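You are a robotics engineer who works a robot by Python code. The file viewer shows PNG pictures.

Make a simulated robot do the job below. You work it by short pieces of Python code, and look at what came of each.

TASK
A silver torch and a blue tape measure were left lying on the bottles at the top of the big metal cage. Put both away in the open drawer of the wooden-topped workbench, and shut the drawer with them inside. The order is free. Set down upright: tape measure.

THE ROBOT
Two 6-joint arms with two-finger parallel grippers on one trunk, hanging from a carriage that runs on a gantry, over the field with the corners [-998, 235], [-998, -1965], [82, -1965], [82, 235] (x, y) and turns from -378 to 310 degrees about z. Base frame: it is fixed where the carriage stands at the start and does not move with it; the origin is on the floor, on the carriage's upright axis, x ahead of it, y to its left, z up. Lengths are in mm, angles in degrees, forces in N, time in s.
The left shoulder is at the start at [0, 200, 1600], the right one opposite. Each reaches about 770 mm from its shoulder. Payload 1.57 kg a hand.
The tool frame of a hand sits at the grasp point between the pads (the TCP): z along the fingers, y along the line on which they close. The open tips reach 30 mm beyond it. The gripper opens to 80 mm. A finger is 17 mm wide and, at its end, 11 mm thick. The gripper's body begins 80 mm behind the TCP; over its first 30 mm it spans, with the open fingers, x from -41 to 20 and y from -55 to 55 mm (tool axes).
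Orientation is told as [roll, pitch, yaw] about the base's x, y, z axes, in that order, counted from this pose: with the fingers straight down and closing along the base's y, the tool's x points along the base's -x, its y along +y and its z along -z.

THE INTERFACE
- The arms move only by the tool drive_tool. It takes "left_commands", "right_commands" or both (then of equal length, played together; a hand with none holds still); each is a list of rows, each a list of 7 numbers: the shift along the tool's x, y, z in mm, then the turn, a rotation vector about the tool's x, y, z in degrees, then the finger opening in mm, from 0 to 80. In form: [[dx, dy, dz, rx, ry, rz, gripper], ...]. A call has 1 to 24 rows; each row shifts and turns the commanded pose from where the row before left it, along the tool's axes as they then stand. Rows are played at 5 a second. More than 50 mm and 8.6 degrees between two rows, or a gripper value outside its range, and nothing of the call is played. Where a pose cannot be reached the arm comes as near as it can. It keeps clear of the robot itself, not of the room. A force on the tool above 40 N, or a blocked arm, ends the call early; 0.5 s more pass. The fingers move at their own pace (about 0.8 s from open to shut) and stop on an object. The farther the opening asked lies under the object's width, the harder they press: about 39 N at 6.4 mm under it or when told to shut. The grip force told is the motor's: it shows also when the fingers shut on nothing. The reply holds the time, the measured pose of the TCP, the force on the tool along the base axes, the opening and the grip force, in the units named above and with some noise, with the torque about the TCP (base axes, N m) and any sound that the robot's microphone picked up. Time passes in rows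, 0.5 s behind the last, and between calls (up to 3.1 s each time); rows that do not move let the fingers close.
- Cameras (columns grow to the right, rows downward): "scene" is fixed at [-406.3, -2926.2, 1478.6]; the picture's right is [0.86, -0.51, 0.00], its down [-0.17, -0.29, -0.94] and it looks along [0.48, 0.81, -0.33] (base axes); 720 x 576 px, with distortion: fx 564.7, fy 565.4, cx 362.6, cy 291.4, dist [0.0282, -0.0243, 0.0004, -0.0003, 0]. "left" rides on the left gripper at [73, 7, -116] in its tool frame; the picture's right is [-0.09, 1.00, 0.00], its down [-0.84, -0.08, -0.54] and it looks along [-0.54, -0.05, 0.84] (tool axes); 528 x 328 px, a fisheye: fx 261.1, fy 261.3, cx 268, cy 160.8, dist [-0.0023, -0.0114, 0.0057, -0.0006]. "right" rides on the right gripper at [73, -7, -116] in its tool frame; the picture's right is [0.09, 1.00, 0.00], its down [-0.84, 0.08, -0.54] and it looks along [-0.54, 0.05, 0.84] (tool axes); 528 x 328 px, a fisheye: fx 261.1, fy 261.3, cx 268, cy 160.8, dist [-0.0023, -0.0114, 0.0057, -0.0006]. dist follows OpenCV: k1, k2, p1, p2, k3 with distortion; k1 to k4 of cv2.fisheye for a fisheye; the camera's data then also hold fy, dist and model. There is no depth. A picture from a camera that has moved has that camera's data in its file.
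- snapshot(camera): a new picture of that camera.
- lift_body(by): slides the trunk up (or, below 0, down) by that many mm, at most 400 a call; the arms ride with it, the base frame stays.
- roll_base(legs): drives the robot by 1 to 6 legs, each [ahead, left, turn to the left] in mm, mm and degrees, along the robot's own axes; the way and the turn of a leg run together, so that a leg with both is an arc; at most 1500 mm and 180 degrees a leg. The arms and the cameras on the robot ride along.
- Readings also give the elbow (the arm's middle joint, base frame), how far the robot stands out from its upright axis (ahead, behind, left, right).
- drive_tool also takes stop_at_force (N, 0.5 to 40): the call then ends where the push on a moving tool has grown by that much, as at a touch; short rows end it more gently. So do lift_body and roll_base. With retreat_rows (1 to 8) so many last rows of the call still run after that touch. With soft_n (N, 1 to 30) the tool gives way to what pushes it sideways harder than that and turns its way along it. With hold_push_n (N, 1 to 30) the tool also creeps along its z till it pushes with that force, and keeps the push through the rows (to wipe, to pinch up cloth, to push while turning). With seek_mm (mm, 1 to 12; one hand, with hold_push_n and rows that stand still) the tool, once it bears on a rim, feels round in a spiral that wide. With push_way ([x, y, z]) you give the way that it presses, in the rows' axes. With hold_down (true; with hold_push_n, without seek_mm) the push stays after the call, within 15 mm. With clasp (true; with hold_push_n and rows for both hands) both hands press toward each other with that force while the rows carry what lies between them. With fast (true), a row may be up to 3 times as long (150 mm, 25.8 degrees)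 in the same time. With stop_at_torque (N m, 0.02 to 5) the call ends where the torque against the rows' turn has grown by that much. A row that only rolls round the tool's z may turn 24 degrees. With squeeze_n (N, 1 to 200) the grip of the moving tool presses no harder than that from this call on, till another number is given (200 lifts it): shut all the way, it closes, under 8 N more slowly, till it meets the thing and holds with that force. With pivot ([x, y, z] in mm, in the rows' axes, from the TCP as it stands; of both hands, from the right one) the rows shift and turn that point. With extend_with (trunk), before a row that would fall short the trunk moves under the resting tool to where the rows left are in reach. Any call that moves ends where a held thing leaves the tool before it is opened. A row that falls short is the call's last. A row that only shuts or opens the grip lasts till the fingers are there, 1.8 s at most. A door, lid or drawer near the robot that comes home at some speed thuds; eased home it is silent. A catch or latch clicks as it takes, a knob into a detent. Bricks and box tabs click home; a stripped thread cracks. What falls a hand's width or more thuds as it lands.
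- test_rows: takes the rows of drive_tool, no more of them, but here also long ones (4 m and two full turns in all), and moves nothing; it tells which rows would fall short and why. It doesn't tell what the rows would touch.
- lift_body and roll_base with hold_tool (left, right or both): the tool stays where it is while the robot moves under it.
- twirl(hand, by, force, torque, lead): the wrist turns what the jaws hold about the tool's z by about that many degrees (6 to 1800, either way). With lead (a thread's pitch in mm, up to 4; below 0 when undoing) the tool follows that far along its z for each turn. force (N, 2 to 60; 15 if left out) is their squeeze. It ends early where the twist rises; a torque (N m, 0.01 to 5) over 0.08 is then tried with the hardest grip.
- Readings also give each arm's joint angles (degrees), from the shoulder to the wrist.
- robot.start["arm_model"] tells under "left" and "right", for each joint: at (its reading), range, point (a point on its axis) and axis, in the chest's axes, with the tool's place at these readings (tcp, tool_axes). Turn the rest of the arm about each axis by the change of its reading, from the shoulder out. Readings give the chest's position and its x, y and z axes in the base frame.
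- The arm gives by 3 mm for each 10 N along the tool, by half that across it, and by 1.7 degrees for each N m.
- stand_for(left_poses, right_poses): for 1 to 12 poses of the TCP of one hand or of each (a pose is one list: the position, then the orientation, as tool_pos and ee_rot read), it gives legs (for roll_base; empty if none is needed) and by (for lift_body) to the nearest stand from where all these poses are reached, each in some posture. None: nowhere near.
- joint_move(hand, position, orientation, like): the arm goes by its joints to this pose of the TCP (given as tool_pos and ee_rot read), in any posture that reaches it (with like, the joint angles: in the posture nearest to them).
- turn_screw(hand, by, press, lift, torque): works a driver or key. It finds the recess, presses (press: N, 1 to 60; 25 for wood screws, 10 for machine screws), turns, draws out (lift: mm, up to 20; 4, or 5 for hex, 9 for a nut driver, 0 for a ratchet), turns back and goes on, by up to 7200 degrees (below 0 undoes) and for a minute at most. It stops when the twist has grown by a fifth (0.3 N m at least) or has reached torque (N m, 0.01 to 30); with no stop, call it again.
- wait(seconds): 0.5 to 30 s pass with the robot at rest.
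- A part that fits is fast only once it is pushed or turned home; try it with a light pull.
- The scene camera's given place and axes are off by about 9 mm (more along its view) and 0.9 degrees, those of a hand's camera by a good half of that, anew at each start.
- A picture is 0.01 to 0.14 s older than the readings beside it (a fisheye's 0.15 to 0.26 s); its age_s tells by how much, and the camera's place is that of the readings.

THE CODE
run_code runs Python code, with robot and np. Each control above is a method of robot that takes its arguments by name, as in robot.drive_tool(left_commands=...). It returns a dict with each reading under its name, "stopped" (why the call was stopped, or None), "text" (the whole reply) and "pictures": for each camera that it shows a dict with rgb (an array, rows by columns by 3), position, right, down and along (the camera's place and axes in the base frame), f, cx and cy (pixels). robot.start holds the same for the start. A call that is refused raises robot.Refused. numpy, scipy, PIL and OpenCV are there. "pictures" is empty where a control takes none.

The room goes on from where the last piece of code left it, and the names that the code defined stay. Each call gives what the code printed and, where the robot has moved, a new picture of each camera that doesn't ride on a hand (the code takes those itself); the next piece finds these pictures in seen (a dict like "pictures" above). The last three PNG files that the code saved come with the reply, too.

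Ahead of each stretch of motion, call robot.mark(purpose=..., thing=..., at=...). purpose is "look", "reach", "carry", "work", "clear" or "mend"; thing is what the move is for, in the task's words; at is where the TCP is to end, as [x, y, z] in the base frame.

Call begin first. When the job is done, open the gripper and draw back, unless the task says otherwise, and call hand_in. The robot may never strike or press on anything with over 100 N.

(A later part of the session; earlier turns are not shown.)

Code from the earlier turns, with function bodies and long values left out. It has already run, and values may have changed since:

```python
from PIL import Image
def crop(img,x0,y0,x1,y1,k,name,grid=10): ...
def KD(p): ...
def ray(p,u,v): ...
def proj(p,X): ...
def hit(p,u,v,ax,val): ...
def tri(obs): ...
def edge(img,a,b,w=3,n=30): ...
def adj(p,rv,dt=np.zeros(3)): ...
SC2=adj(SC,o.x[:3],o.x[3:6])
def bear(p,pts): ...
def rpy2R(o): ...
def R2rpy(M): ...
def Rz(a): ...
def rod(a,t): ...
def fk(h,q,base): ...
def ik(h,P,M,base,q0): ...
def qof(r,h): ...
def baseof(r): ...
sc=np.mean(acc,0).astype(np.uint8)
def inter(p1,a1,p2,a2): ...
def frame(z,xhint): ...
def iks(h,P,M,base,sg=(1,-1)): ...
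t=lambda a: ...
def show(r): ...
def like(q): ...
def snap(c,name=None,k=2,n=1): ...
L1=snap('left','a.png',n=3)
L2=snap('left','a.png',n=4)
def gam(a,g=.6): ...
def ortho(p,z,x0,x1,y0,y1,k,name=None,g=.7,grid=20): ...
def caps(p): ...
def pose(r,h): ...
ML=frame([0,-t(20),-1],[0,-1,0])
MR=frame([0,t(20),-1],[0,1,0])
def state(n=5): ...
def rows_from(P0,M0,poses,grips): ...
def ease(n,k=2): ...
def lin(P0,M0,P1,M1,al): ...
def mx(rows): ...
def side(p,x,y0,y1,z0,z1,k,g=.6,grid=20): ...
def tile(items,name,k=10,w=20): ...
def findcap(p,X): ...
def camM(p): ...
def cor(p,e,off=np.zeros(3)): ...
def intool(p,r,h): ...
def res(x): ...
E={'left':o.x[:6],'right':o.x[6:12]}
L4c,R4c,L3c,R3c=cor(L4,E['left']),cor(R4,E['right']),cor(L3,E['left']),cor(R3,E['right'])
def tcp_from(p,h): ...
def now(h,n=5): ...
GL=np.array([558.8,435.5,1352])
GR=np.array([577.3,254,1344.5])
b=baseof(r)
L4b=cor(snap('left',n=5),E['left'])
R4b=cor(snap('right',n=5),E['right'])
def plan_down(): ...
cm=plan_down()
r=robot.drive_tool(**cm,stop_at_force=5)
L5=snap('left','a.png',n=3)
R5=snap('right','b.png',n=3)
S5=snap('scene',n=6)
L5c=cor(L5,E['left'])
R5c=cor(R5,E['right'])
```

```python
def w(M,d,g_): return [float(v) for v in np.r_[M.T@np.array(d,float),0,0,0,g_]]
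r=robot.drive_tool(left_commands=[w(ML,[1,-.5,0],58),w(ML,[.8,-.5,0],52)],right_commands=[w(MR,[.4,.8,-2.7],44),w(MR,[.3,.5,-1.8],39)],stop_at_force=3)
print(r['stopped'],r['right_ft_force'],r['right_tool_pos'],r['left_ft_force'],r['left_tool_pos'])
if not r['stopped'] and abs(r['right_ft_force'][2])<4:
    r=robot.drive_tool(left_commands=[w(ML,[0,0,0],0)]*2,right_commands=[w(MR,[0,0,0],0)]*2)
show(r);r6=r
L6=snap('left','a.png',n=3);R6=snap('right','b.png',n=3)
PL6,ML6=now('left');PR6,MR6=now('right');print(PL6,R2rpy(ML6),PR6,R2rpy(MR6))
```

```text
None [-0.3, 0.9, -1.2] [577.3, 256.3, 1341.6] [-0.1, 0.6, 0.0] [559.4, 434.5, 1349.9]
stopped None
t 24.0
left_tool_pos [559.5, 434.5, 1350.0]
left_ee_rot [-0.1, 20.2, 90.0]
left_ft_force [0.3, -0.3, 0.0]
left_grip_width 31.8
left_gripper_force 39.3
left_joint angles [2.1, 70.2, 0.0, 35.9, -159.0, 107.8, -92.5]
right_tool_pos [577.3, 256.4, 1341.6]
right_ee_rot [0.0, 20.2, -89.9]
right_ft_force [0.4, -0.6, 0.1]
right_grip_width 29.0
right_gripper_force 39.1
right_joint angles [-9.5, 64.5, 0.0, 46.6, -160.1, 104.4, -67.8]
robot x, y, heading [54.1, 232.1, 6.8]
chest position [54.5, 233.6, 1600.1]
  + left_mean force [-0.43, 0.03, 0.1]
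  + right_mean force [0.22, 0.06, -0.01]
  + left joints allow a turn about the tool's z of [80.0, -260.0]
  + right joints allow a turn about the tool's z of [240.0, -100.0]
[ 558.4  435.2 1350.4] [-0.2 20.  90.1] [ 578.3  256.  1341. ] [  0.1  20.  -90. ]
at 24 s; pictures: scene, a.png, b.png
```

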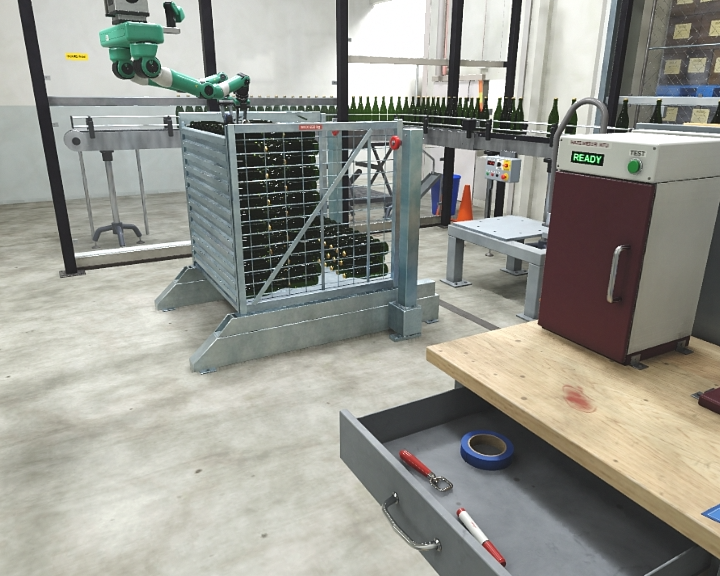

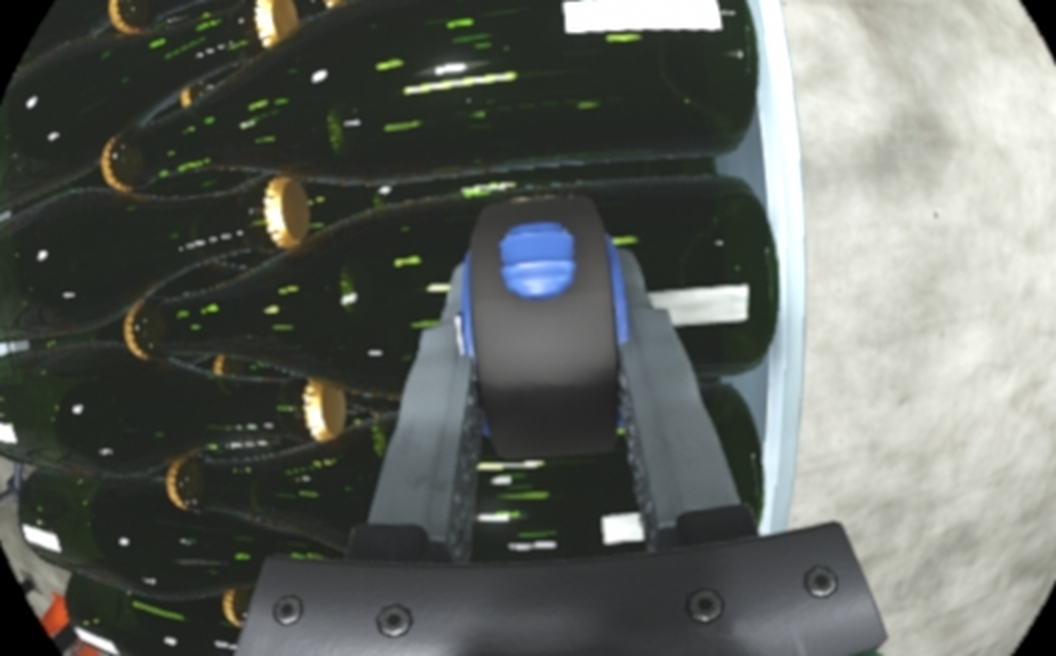

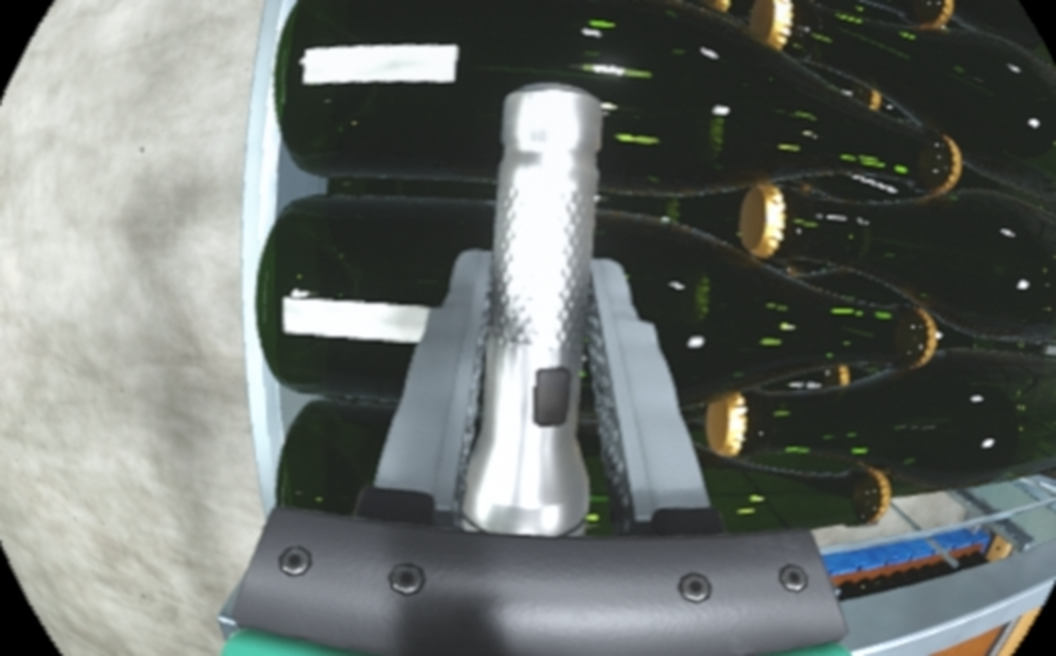

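```python
al=ease(6);d=np.diff(np.r_[0,al])
cm=dict(left_commands=[w(ML,[0,0,65*x],0) for x in d],right_commands=[w(MR,[0,0,70*x],0) for x in d])
tr=robot.test_rows(**cm)['text'];print(tr)
if tr.startswith('every'):
    robot.mark(purpose='carry',thing='tape measure and torch, to the open drawer',at=[240,-2300,960])
    r=robot.drive_tool(**cm);show(r);r7=r
    L7=snap('left','a.png',n=3);R7=snap('right','b.png',n=3);S7=snap('scene',n=10)
    crop(S7['rgb'],205,80,270,135,16,'c.png',5)
```

```text
every row is in reach
stopped None
t 25.9
left_tool_pos [557.8, 434.7, 1416.2]
left_ee_rot [-0.1, 20.2, 90.1]
left_ft_force [-0.1, -0.1, -2.1]
left_grip_width 31.8
left_gripper_force 38.5
left_joint angles [2.2, 76.9, 0.0, 36.9, -157.9, 115.0, -89.5]
right_tool_pos [577.3, 255.3, 1410.7]
right_ee_rot [0.0, 20.3, -89.9]
right_ft_force [0.9, -0.3, -1.9]
right_grip_width 29.0
right_gripper_force 39.0
right_joint angles [-9.4, 71.6, 0.0, 47.8, -159.0, 112.2, -64.8]
robot x, y, heading [54.1, 232.1, 6.8]
chest position [54.3, 233.5, 1600.1]
  + left joints allow a turn about the tool's z of [80.0, -260.0]
  + right joints allow a turn about the tool's z of [230.0, -100.0]
at 26 s; pictures: scene, a.png, b.png, c.png
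```

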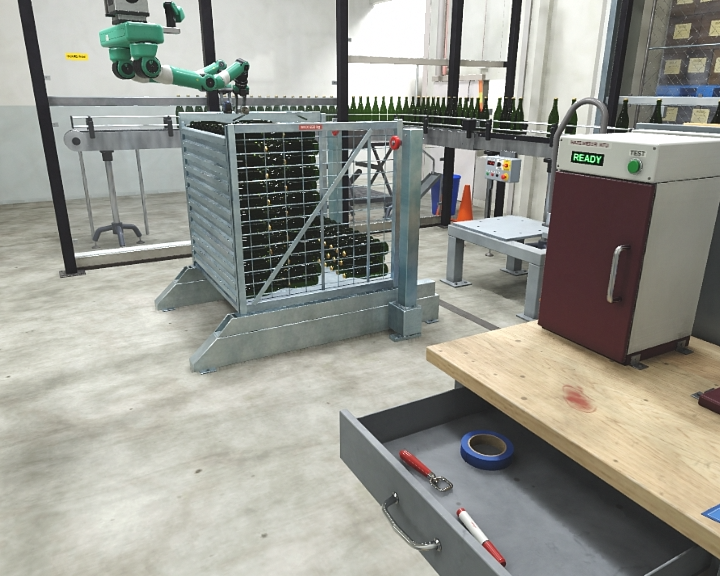

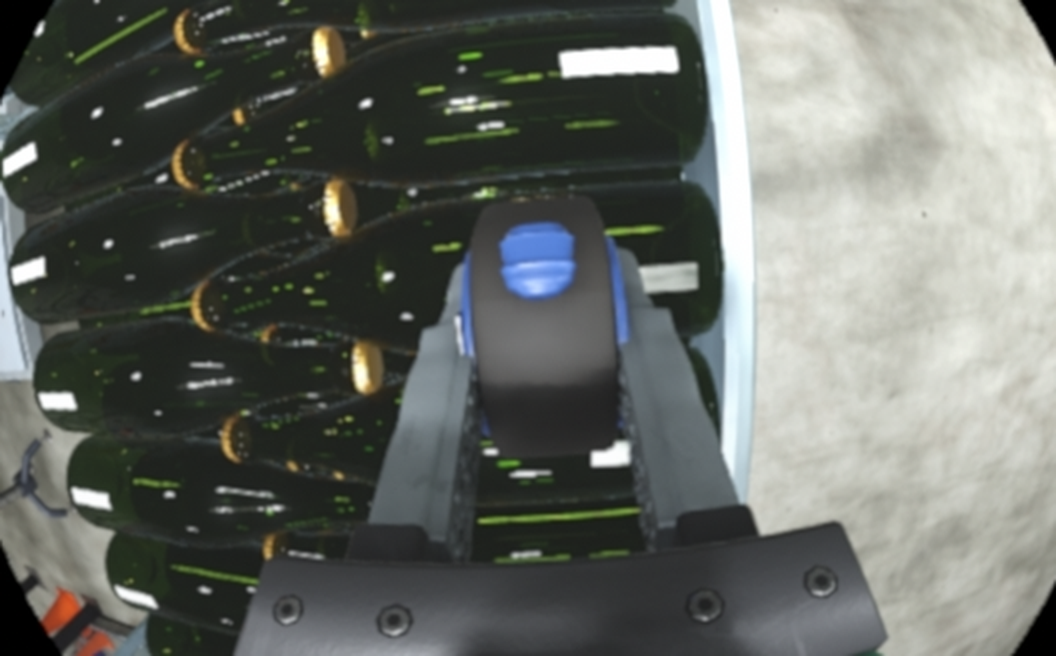

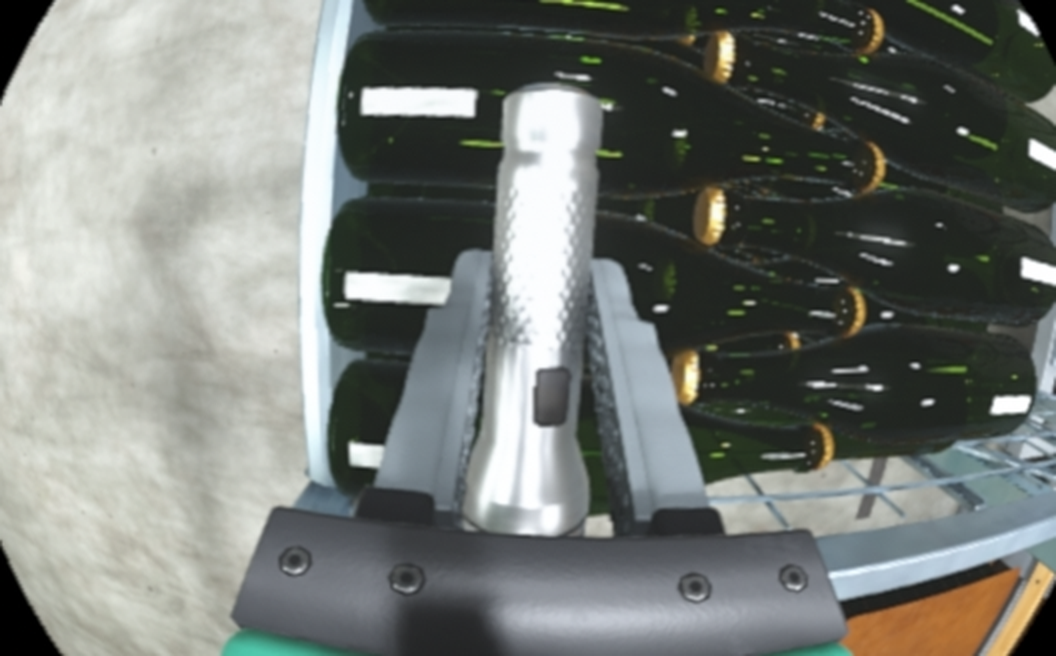

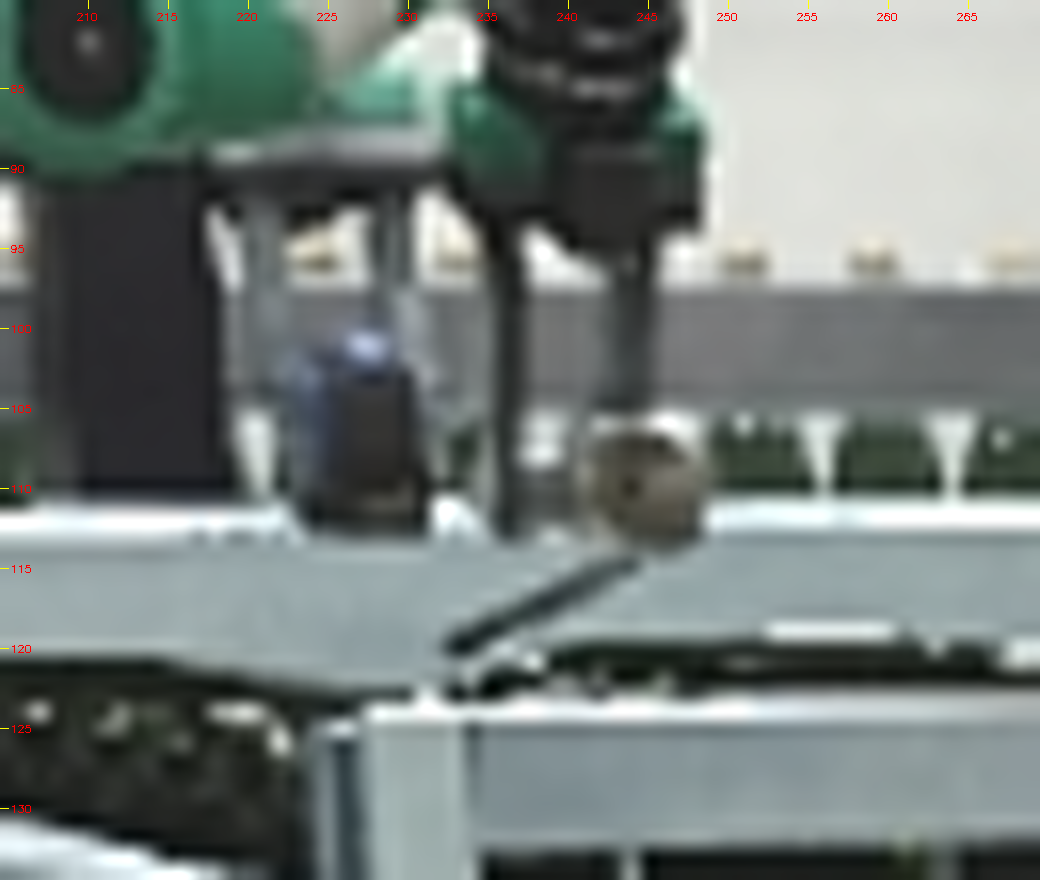

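```python
L2c=cor(L2,E['left']);L1c=cor(L1,E['left'])
crop(L2['rgb'],410,70,528,215,7,'a.png')
for z in (800,850,900,950):
    print(z,proj(L2c,hit(SC2,426,347,2,z)),proj(L2c,hit(SC2,340,411,2,z-50)),proj(L2c,hit(SC2,487,445,2,z-120)))
crop(sc,480,90,720,400,3,'b.png',20)
```

```text
800 [[483.9 154. ]] [[484.3 193.4]] [[484.  156.8]]
850 [[492.7 161. ]] [[491.6 196.3]] [[490.6 161.9]]
900 [[500.8 167.7]] [[498.6 199.1]] [[496.9 166.8]]
950 [[508.3 174.1]] [[505.2 201.8]] [[502.9 171.7]]
at 26 s; pictures: a.png, b.png
```

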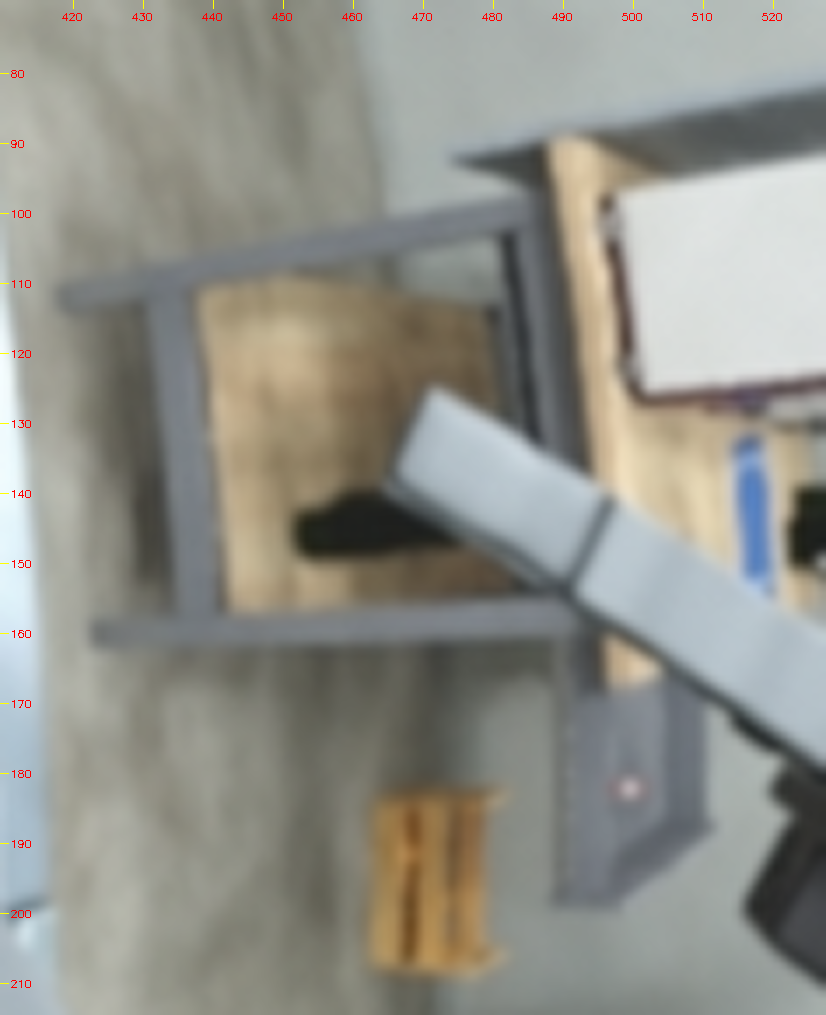

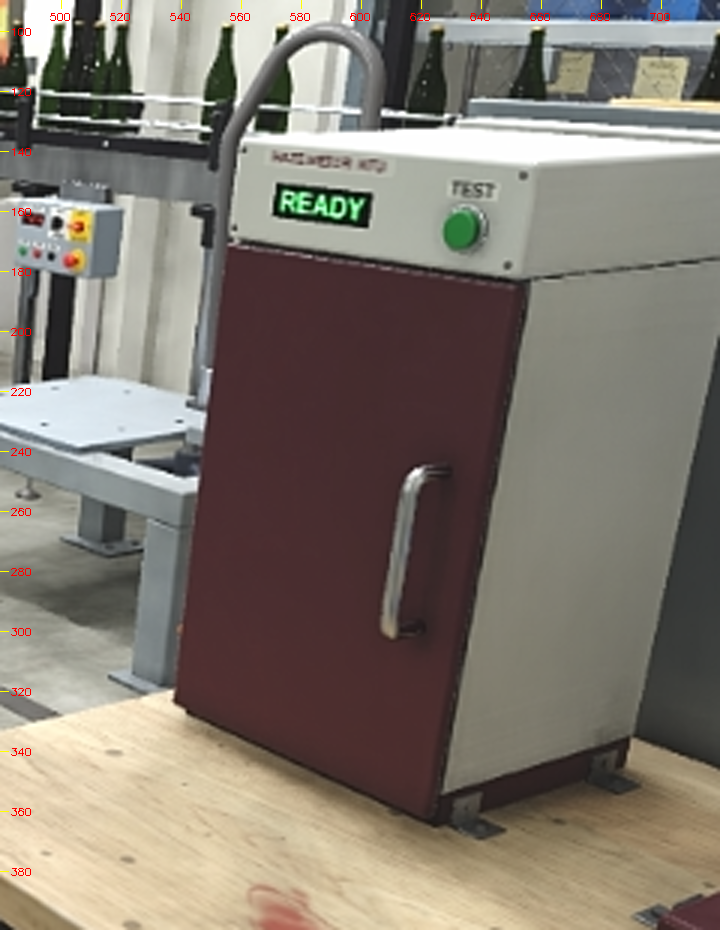

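```python
print('bench edge low',hit(SC2,426,360.5,0,339))
print('front bottom',hit(SC2,340,457,0,57),'front inner top',hit(SC2,346,409,2,850))
A=hit(SC2,357,418,0,74);print('far side wall top',A,hit(SC2,461,386,2,A[2]),'floor',hit(SC2,382,442,1,A[1]),hit(SC2,470,416,1,A[1]))
zf=hit(SC2,382,442,1,A[1])[2]
print('near wall',hit(SC2,645,575,2,A[2]),hit(SC2,695,546,2,A[2]))
print('roll',hit(SC2,487,445,2,zf+22),'opener',hit(SC2,403,453,2,zf+8),hit(SC2,450,488,2,zf+4),'marker',hit(SC2,460,511,2,zf+8),hit(SC2,503,563,2,zf+8))
print('handle',hit(SC2,395,496,0,57),hit(SC2,438,544,0,57))
print('oven',hit(SC2,541,326,2,900),hit(SC2,626,364,2,900),hit(SC2,559,137,0,650))
Image.fromarray(ortho(dict(SC2,rgb=sc),zf,0,500,-2600,-1900,1.8,g=1,grid=50)).save('a.png')
```

```text
bench edge low [  339.  -1898.9   864.5]
front bottom [   57.  -1984.2   733.9] front inner top [   71.7 -1985.5   850. ]
far side wall top [   74.  -2030.8   852. ] [  349.2 -2025.    852. ] floor [  135.7 -2030.8   774.4] [  377.7 -2030.8   768. ]
near wall [  236.7 -2576.8   852. ] [  350.5 -2577.4   852. ]
roll [  305.9 -2171.6   796.4] opener [  147.8 -2095.3   782.4] [  169.8 -2226.3   778.4] marker [  144.1 -2288.9   782.4] [  130.3 -2415.4   782.4]
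handle [   57.  -2209.1   791.3] [   57.  -2341.5   791.5]
oven [  688.1 -1931.8   900. ] [  692.4 -2189.7   900. ] [  650.  -1953.   1391.7]
at 26 s; pictures: a.png
```

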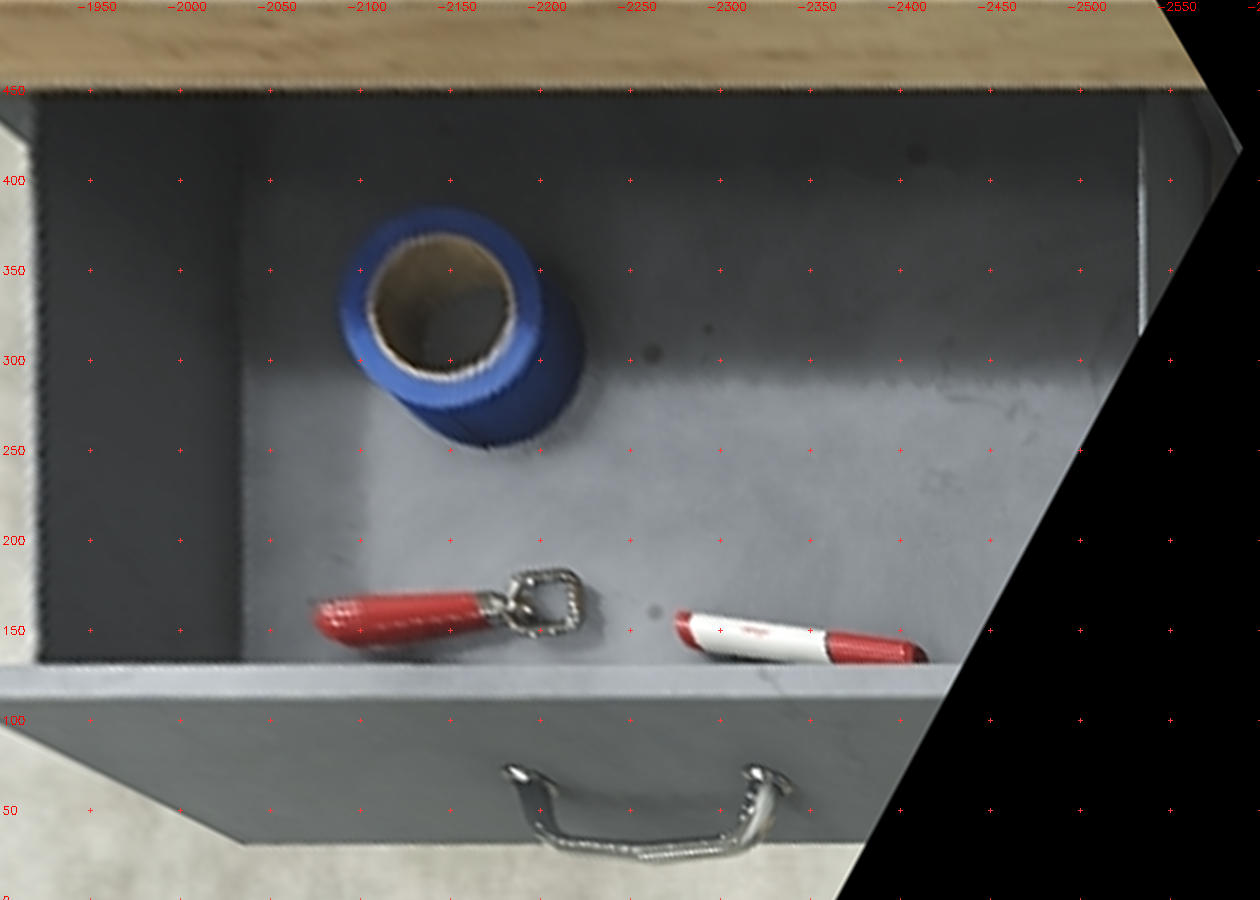

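```python
def leanM(psi,tilt=20):
    d=np.array([np.cos(np.radians(psi)),np.sin(np.radians(psi)),0]);return frame(d*np.sin(np.radians(tilt))+[0,0,-np.cos(np.radians(tilt))],d*np.cos(np.radians(tilt))+[0,0,np.sin(np.radians(tilt))])
for base in([50,-1960,-70,1200],[40,-1960,-75,1200],[60,-1960,-80,1200]):
    print(base,[fk(h,qof(r7,h),base)[0] for h in('left','right')])
    for h,P,M in(('left',[238,-2275,920],leanM(180)),('left',[238,-2275,785],leanM(180)),('right',[240,-2450,920],leanM(5)),('right',[240,-2450,775],leanM(5)),
                 ('right',[-30,-2275,830],leanM(0,45)),('right',[150,-2275,830],leanM(0,45)),('right',[340,-2275,830],leanM(0,45))):
        q,e=ik(h,np.array(P,float),M,base,qof(r7,h));print('  ',h,P,q,round(e,1))
```

```text
[50, -1960, -70, 1200] [array([  363.1, -2402.5,  1016.9]), array([  192.8, -2462.6,  1011.2])]
   left [238, -2275, 920] [  -7.3   28.9   97.4 -149.6  115.   -84.6] 89.1
   left [238, -2275, 785] [  -8.6   25.4   86.2 -158.4  114.2  -92.9] 0.0
   right [240, -2450, 920] [ -15.1   64.7   40.8 -162.7   95.   -56.8] 0.0
   right [240, -2450, 775] [ -15.3   60.9   14.4 -161.3   63.3  -65.9] 17.9
   right [-30, -2275, 830] [  31.    -2.1  121.  -128.5  115.   -75.4] 13.6
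   right [150, -2275, 830] [  -7.5    4.6  115.3 -141.    94.   -50.4] 0.0
   right [340, -2275, 830] [ -32.2   27.5   81.  -152.9   72.1  -37.6] 0.0
[40, -1960, -75, 1200] [array([  313.3, -2428.1,  1016.9]), array([  138.5, -2473.2,  1011.2])]
   left [238, -2275, 920] [  -0.9   23.5  105.2 -148.7  115.   -84.4] 96.8
   left [238, -2275, 785] [  -2.4   22.3   90.5 -158.1  115.   -93.6] 5.1
   right [240, -2450, 920] [ -20.4   76.4   14.4 -162.7   79.8  -60.8] 5.9
   right [240, -2450, 775] [ -20.8   61.3   14.4 -161.6   61.   -65.2] 34.1
   right [-30, -2275, 830] [  22.7    1.8  118.  -128.9  115.   -72.5] 4.0
   right [150, -2275, 830] [ -13.6    8.5  110.3 -141.6   92.5  -50.4] 0.0
   right [340, -2275, 830] [ -36.7   32.1   72.7 -152.1   69.2  -39.8] 0.0
[60, -1960, -80, 1200] [array([  291.5, -2450.2,  1016.9]), array([  113.4, -2479.8,  1011.2])]
   left [238, -2275, 920] [   1.    17.8  113.9 -148.4  115.   -80.2] 99.2
   left [238, -2275, 785] [  -0.5   18.    96.6 -157.6  115.   -89.8] 9.0
   right [240, -2450, 920] [ -23.1   76.4   14.4 -162.3   79.9  -63.1] 9.4
   right [240, -2450, 775] [ -23.4   61.4   14.4 -161.3   61.3  -67.5] 37.5
   right [-30, -2275, 830] [  20.3    4.7  113.7 -128.7  115.   -75.3] 8.8
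   right [150, -2275, 830] [ -14.5    9.9  108.3 -139.8   94.4  -53.5] 0.0
   right [340, -2275, 830] [ -38.6   31.8   73.4 -150.3   70.9  -42.5] 0.0
at 26 s; pictures: none, as the robot has not moved
```

```python
for base in([0,-1960,-45,1200],[-20,-1960,-45,1215],[-10,-1960,-48,1220],[-30,-1960,-40,1200]):
    print(base,[fk(h,qof(r7,h),base)[0] for h in('left','right')])
    for h,P,M in(('left',[238,-2280,920],leanM(185)),('left',[238,-2280,785],leanM(185)),('right',[240,-2450,920],leanM(12)),('right',[240,-2450,775],leanM(12)),
                 ('right',[-30,-2275,830],leanM(0,45)),('right',[150,-2275,830],leanM(0,45)),('right',[340,-2275,830],leanM(0,45))):
        q,e=ik(h,np.array(P,float),M,base,qof(r7,h));print('  ',h,P,q,round(e,1))
def leg(b0,b1):
    th=np.radians(b1[2]-b0[2]);d=Rz(-b0[2])[:2,:2]@(np.array(b1[:2],float)-b0[:2])
    if abs(th)>1e-6:
        V=np.array([[np.sin(th),-(1-np.cos(th))],[1-np.cos(th),np.sin(th)]])/th;d=np.linalg.solve(V,d)
    return [float(d[0]),float(d[1]),float(b1[2]-b0[2])]
def arc(b0,l,n=10):
    out=[]
    for a in np.linspace(1e-6,1,n+1):
        th=np.radians(l[2])*a+1e-9;V=np.array([[np.sin(th),-(1-np.cos(th))],[1-np.cos(th),np.sin(th)]])/th
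        p=np.array(b0[:2])+Rz(b0[2])[:2,:2]@V@np.array(l[:2])*a;out.append([p[0],p[1],b0[2]+l[2]*a,1600])
    return out
b=baseof(r7);mid=[-120,-700,-45]
for b0,b1 in((b,mid),(mid,[-15,-1958,-45])):
    l=leg(b0,b1);print(l)
    for bb in arc(b0,l,6):print(np.array(bb[:3]),[fk(h,qof(r7,h),bb)[0][:2] for h in('left','right')])
```

```text
[0, -1960, -45, 1200] [array([  470.8, -2228.7,  1016.9]), array([  341.9, -2355.2,  1011.2])]
   left [238, -2280, 920] [ -24.1   59.6   49.8 -158.1  115.   -97.8] 21.5
   left [238, -2280, 785] [ -24.1   49.2   41.5 -160.7   96.  -104.8] 0.0
   right [240, -2450, 920] [   5.    51.5   69.8 -161.2  110.6  -53.7] 0.0
   right [240, -2450, 775] [   5.    45.7   46.1 -162.3   82.5  -62.9] 0.0
   right [-30, -2275, 830] [  57.7  -16.9  134.6 -129.3  115.   -77.7] 18.1
   right [150, -2275, 830] [   7.8   -6.2  127.6 -145.7   90.2  -42.8] 0.0
   right [340, -2275, 830] [ -16.6   20.4   92.8 -159.4   72.9  -27.2] 0.0
[-20, -1960, -45, 1215] [array([  450.8, -2228.7,  1031.9]), array([  321.9, -2355.2,  1026.2])]
   left [238, -2280, 920] [ -21.9   57.3   52.2 -158.6  115.  -100. ] 10.7
   left [238, -2280, 785] [ -21.9   55.4   24.4 -161.    86.5 -110.3] 0.0
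   right [240, -2450, 920] [   3.2   53.2   62.3 -162.1  104.6  -54. ] 0.0
   right [240, -2450, 775] [   3.2   54.1   24.8 -161.6   69.7  -65.3] 0.0
   right [-30, -2275, 830] [  54.1  -15.6  132.1 -129.9  114.6  -76.3] 0.0
   right [150, -2275, 830] [   3.8   -5.   122.5 -147.7   85.   -42.1] 0.0
   right [340, -2275, 830] [ -18.1   23.1   84.6 -159.7   67.3  -27.9] 0.0
[-10, -1960, -48, 1220] [array([  446.1, -2253. ,  1036.9]), array([  310.7, -2372.5,  1031.2])]
   left [238, -2280, 920] [ -20.4   54.9   54.9 -158.1  115.   -98.2] 18.7
   left [238, -2280, 785] [ -20.5   48.    39.1 -160.8   92.8 -106.6] 0.0
   right [240, -2450, 920] [   1.1   53.8   59.7 -162.1  102.9  -55.4] 0.0
   right [240, -2450, 775] [   1.    58.3   14.4 -160.6   63.6  -68.3] 2.6
   right [-30, -2275, 830] [  51.6  -14.3  129.8 -130.1  114.3  -77.5] 0.0
   right [150, -2275, 830] [   2.6   -4.5  120.8 -146.8   84.8  -44.1] 0.0
   right [340, -2275, 830] [ -19.9   23.2   83.3 -158.7   66.6  -29.5] 0.0
[-30, -1960, -40, 1200] [array([  462.4, -2186.7,  1016.9]), array([  345. , -2323.9,  1011.2])]
   left [238, -2280, 920] [ -25.1   61.5   47.9 -159.2  115.  -102. ] 0.8
   left [238, -2280, 785] [ -25.1   62.    14.4 -161.2   82.4 -113.1] 7.7
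   right [240, -2450, 920] [   7.5   52.1   68.7 -161.8  109.3  -51.7] 0.0
   right [240, -2450, 775] [   7.5   46.6   44.3 -162.6   80.9  -60.8] 0.0
   right [-30, -2275, 830] [  59.4  -18.2  136.9 -129.2  115.   -74.7] 7.7
   right [150, -2275, 830] [   7.4   -5.9  127.3 -148.6   87.7  -38.9] 0.0
   right [340, -2275, 830] [ -14.5   22.2   89.8 -161.2   70.9  -25. ] 0.0
[145.66370451667672, -971.9073375491927, -51.8]
[ 54.3 233.5   6.8] [array([556.6, 437.3]), array([576.2, 257.8])]
[85.5 72.9 -1.8] [array([612.8, 198.9]), array([605.2,  18.5])]
[ 92.3 -90.6 -10.5] [array([632.5, -45.1]), array([ 598. , -222.4])]
[  74.5 -253.3  -19.1] [array([ 615.3, -289.4]), array([ 554.6, -459.4])]
[  32.4 -411.4  -27.7] [array([ 561.7, -528.3]), array([ 476.2, -687.3])]
[ -32.9 -561.5  -36.4] [array([ 472.9, -756.5]), array([ 364.4, -900.8])]
[-120. -700.  -45.] [array([ 350.8, -968.7]), array([  221.9, -1095.2])]
[963.7865427572643, -815.2941187080892, 0.0]
[-120. -700.  -45.] [array([ 350.8, -968.7]), array([  221.9, -1095.2])]
[-102.5 -909.7  -45. ] [array([  368.3, -1178.4]), array([  239.4, -1304.8])]
[  -85.  -1119.3   -45. ] [array([  385.8, -1388.1]), array([  256.9, -1514.5])]
[  -67.5 -1329.    -45. ] [array([  403.3, -1597.7]), array([  274.4, -1724.2])]
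[  -50.  -1538.7   -45. ] [array([  420.8, -1807.4]), array([  291.9, -1933.8])]
[  -32.5 -1748.3   -45. ] [array([  438.3, -2017.1]), array([  309.4, -2143.5])]
[  -15. -1958.   -45.] [array([  455.8, -2226.7]), array([  326.9, -2353.2])]
at 26 s; pictures: none, as the robot has not moved
```

```python
mid=[-200,-800,-45];l1=leg(b,mid);l2=leg(mid,[-20,-1955,-45]);print(l1,l2,max(x[0] for x in arc(b,l1,30)))
robot.mark(purpose='carry',thing='tape measure and torch, to the open drawer',at=[238,-2280,785])
r=robot.roll_base(legs=[l1,l2]);show(r);r8=r
L8=snap('left','a.png',n=4);R8=snap('right','b.png',n=4);S8=snap('scene',n=4)
```

```text
[101.2938531207063, -1096.7894963221665, -51.8] [943.987552884041, -689.4291116568837, 0.0] 81.26274404502588
stopped None
t 37.1
left_tool_pos [412.9, -2225.8, 1416.8]
left_ee_rot [-0.2, 20.1, 37.0]
left_ft_force [0.0, 0.7, -2.0]
left_grip_width 31.8
left_gripper_force 38.5
left_joint angles [2.1, 76.9, 0.0, 36.9, -157.9, 115.0, -89.5]
right_tool_pos [280.0, -2349.0, 1411.5]
right_ee_rot [0.0, 20.2, -142.8]
right_ft_force [-0.2, 0.4, -2.0]
right_grip_width 29.0
right_gripper_force 38.9
right_joint angles [-9.4, 71.6, 0.0, 47.8, -159.0, 112.3, -64.8]
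robot x, y, heading [-52.4, -1945.2, -46.4]
chest position [-51.8, -1946.4, 1600.1]
  + cut short leg 1
at 37 s; pictures: scene, a.png, b.png
```

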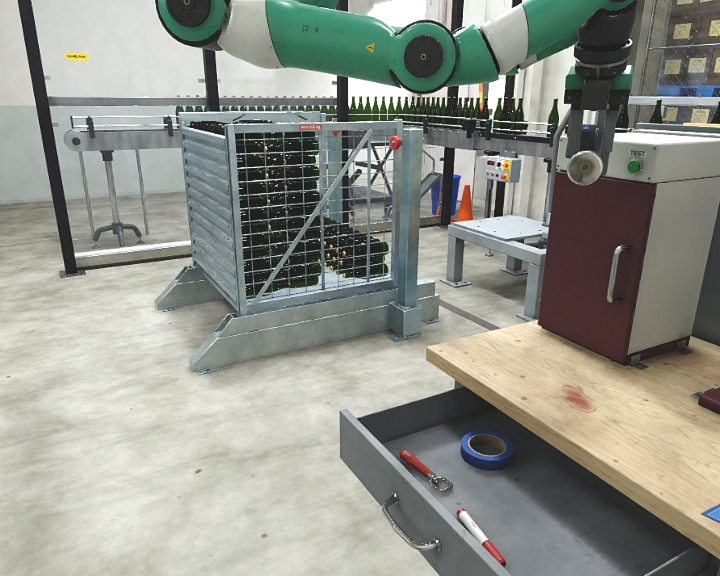

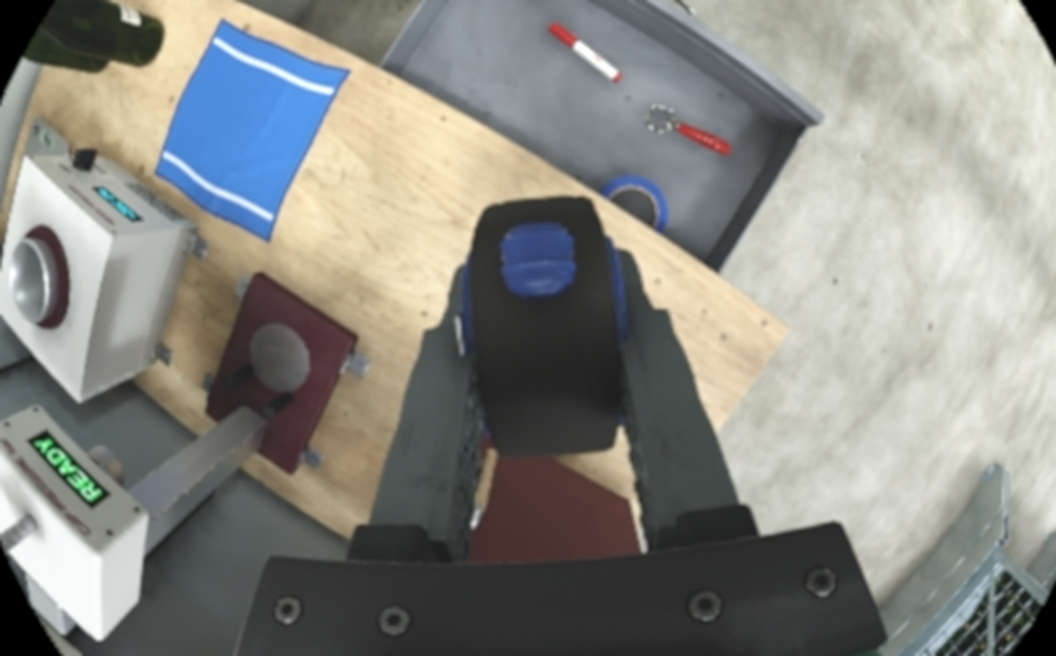

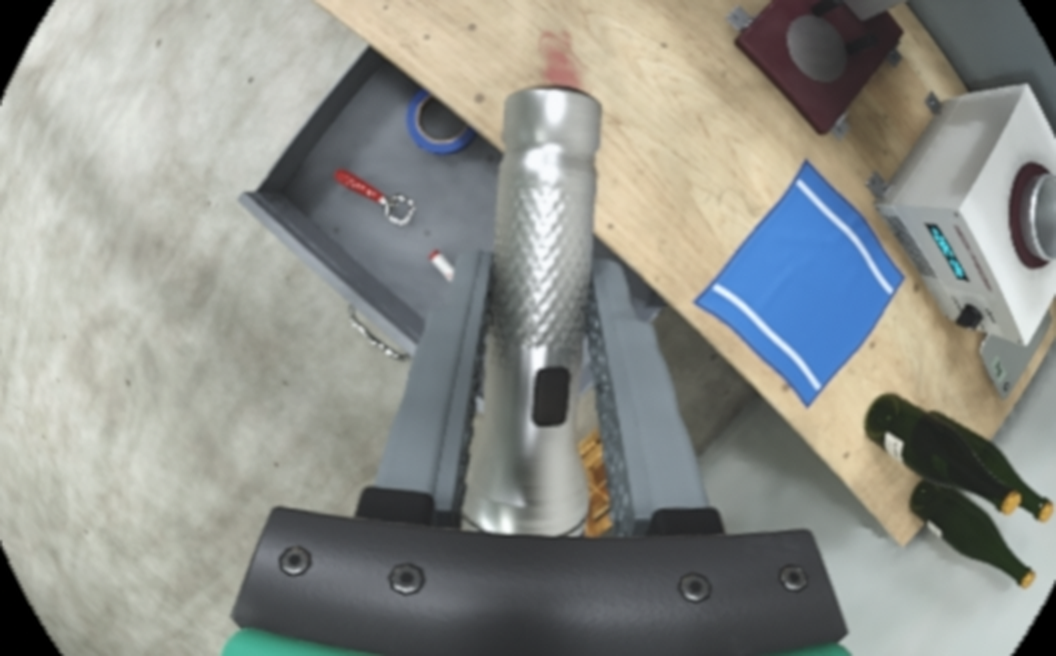

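```python
L8c=cor(L8,E['left']);R8c=cor(R8,E['right'])
F={'bench corner':[(SC2,426,347),(L8c,394,165)],
'front corner':[(SC2,340,411),(L8c,411,58),(R8c,119,99.5)],
'cloth corner':[(SC2,701,513.5),(L8c,175,35),(R8c,347,150)],
'marker end':[(SC2,460,510),(L8c,309,38),(R8c,216,127.5)],
'marker cap':[(SC2,503.5,564),(L8c,276,14)],
'opener end':[(SC2,402,452.5),(L8c,365,74),(R8c,167.5,87)],
'knot':[(SC2,523.3,397.8),(R8c,239.3,49)]}
for k,v in F.items():print(k,tri(v))
Image.fromarray(ortho(L8c,750,0,500,-2650,-1900,1.6,g=1,grid=50)).save('a.png')
Image.fromarray(ortho(L8c,900,200,900,-2900,-1850,1.1,g=1,grid=50)).save('b.png')
b=baseof(r8)
for cz in (1200,1150,1120):
    base=b[:3]+[cz];print(cz)
    for h,P,M in(('left',[235,-2270,910],leanM(200)),('left',[235,-2270,785],leanM(200)),('left',[235,-2270,785],leanM(217)),('right',[230,-2440,910],leanM(10)),('right',[230,-2440,778],leanM(10))):
        q,e=ik(h,np.array(P,float),M,base,qof(r7,h));print('  ',h,P,q,round(e,1))
```

```text
bench corner (array([  345.8, -1886. ,   894.7]), [0.6, 0.6])
front corner (array([   53.1, -1994.2,   854.8]), [0.3, 1.3, 1.5])
cloth corner (array([  365.3, -2569.6,   899.8]), [1.8, 3.3, 4.7])
marker end (array([  162.1, -2268.7,   762.1]), [0.5, 1.7, 2.2])
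marker cap (array([  147.8, -2395.9,   756.3]), [3.2, 3.2])
opener end (array([  159.6, -2068.3,   764.8]), [3.4, 4.1, 0.8])
knot (array([  374.1, -2192.6,   899.5]), [0.4, 0.4])
1200
   left [235, -2270, 910] [ -17.3   54.3   60.  -157.5  115.   -86.8] 9.1
   left [235, -2270, 785] [ -17.3   48.6   42.7 -160.1   93.3  -95.4] 0.0
   left [235, -2270, 785] [ -17.4   41.2   57.4 -160.3   94.4  -76.9] 0.0
   right [230, -2440, 910] [   0.1   59.    51.  -163.3   98.2  -52.4] 0.0
   right [230, -2440, 778] [  -0.    61.    14.4 -161.8   64.1  -62.6] 6.8
1150
   left [235, -2270, 910] [ -17.3   65.5   46.4 -157.2  115.   -87.5] 28.8
   left [235, -2270, 785] [ -17.3   48.4   55.2 -159.4  104.9  -91.1] 0.0
   left [235, -2270, 785] [ -17.4   42.6   66.9 -159.7  104.7  -73.1] 0.0
   right [230, -2440, 910] [   0.1   63.1   54.4 -162.8  105.4  -50.1] 0.0
   right [230, -2440, 778] [   0.1   57.4   34.6 -163.2   81.   -57.5] 0.0
1120
   left [235, -2270, 910] [ -17.4   73.4   36.5 -157.6  115.   -88.3] 35.4
   left [235, -2270, 785] [ -17.3   49.6   60.  -158.7  110.5  -88.9] 0.0
   left [235, -2270, 785] [ -17.4   44.3   71.  -159.   110.   -71. ] 0.0
   right [230, -2440, 910] [   0.1   66.2   54.9 -162.5  108.9  -49. ] 0.0
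   right [230, -2440, 778] [   0.1   56.9   42.9 -163.4   88.5  -55.3] 0.0
at 37 s; pictures: a.png, b.png
```

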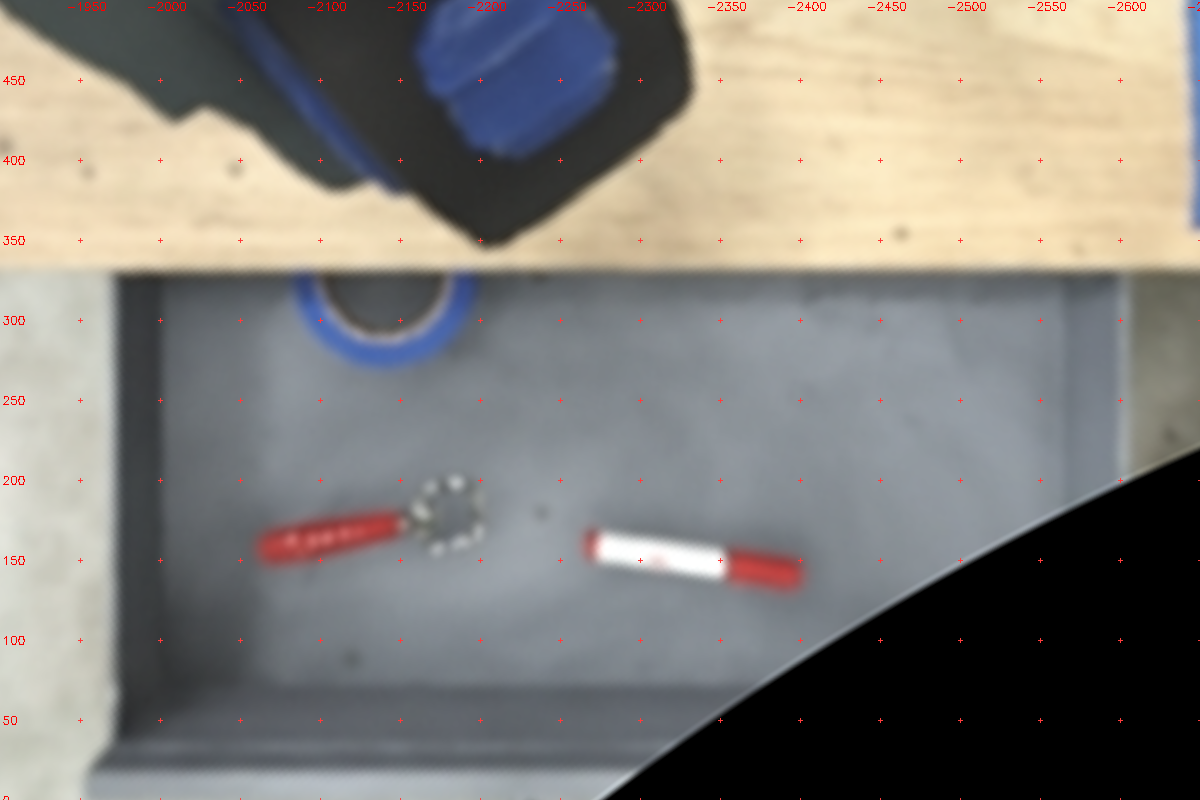

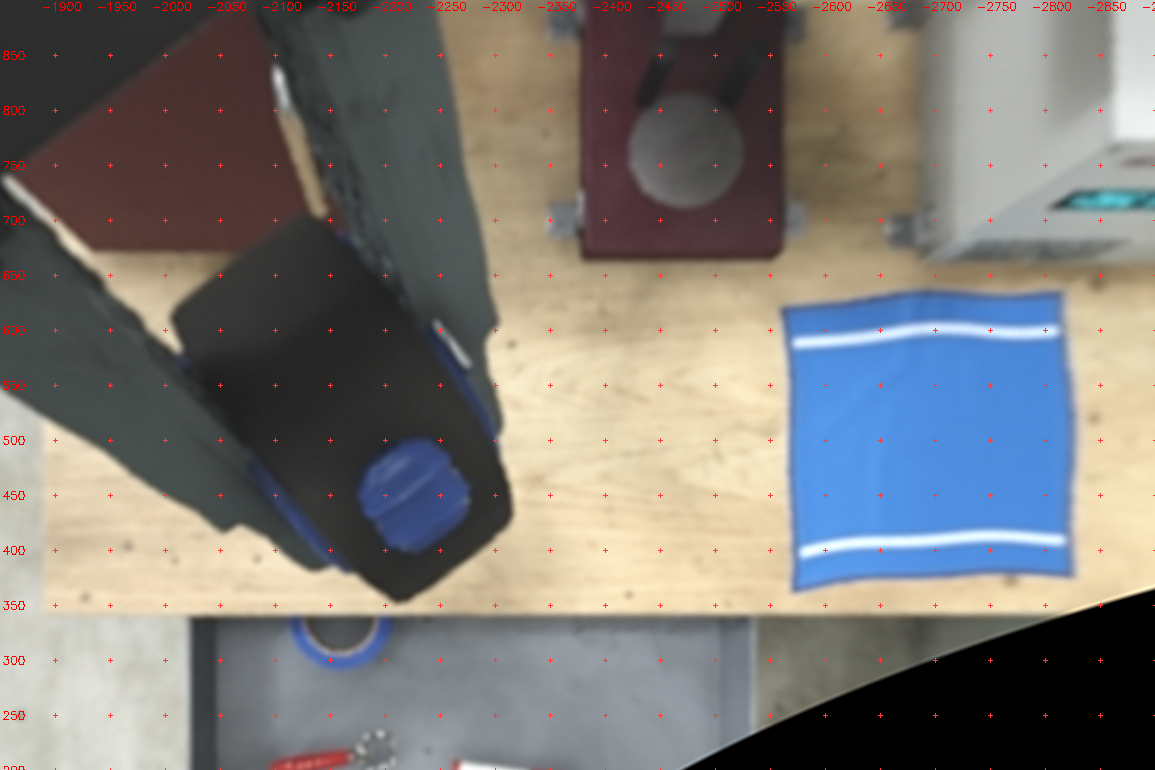

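```python
r=robot.lift_body(by=-400);show(r);r9=r;b=baseof(r)
L9=snap('left','a.png',n=4);R9=snap('right','b.png',n=4);S9=snap('scene','c.png',n=3)
TL=np.array([230,-2275,792.]);TR=np.array([202,-2437,784.]);DL=leanM(197);DR=leanM(12)
for h,P,M in(('left',TL,DL),('right',TR,DR)):
    for dz in (-8,0,40,80,120,160):
        q,e=ik(h,P+[0,0,dz],M,b,qof(r,h));print(h,dz,q,round(e,1))
```

```text
stopped None
t 42.6
left_tool_pos [412.7, -2226.0, 1016.6]
left_ee_rot [-0.2, 20.1, 37.0]
left_ft_force [0.2, 0.0, -3.4]
left_grip_width 31.8
left_gripper_force 38.6
left_joint angles [2.2, 77.2, 0.0, 36.4, -158.0, 114.9, -89.5]
right_tool_pos [281.2, -2349.0, 1012.5]
right_ee_rot [0.0, 20.2, -142.9]
right_ft_force [0.5, 0.8, -2.3]
right_grip_width 29.0
right_gripper_force 38.7
right_joint angles [-9.4, 71.8, 0.0, 47.7, -159.0, 112.3, -64.7]
robot x, y, heading [-52.4, -1945.4, -46.4]
chest position [-51.1, -1945.3, 1198.4]
left -8 [ -18.3   51.6   36.6 -160.2   91.1  -98.4] 0.0
left 0 [ -18.3   51.    39.7 -160.2   93.5  -97.5] 0.0
left 40 [ -18.3   50.5   50.6 -159.7  103.2  -94. ] 0.0
left 80 [ -18.3   51.9   57.3 -158.8  110.8  -91. ] 0.0
left 120 [ -18.3   56.1   57.4 -157.8  115.   -89.1] 6.9
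left 160 [ -18.3   64.7   47.1 -157.5  115.   -89.5] 22.2
right -8 [   2.5   51.8   34.2 -162.1   76.6  -63.7] 0.0
right 0 [   2.5   51.    37.8 -162.3   79.3  -62.8] 0.0
right 40 [   2.5   50.    49.6 -162.6   89.6  -59.5] 0.0
right 80 [   2.5   51.2   56.9 -162.5   97.6  -57. ] 0.0
right 120 [   2.5   53.7   61.5 -162.   104.4  -54.8] 0.0
right 160 [   2.5   57.1   64.2 -161.4  110.2  -52.8] 0.0
at 43 s; pictures: scene, a.png, b.png, c.png
```

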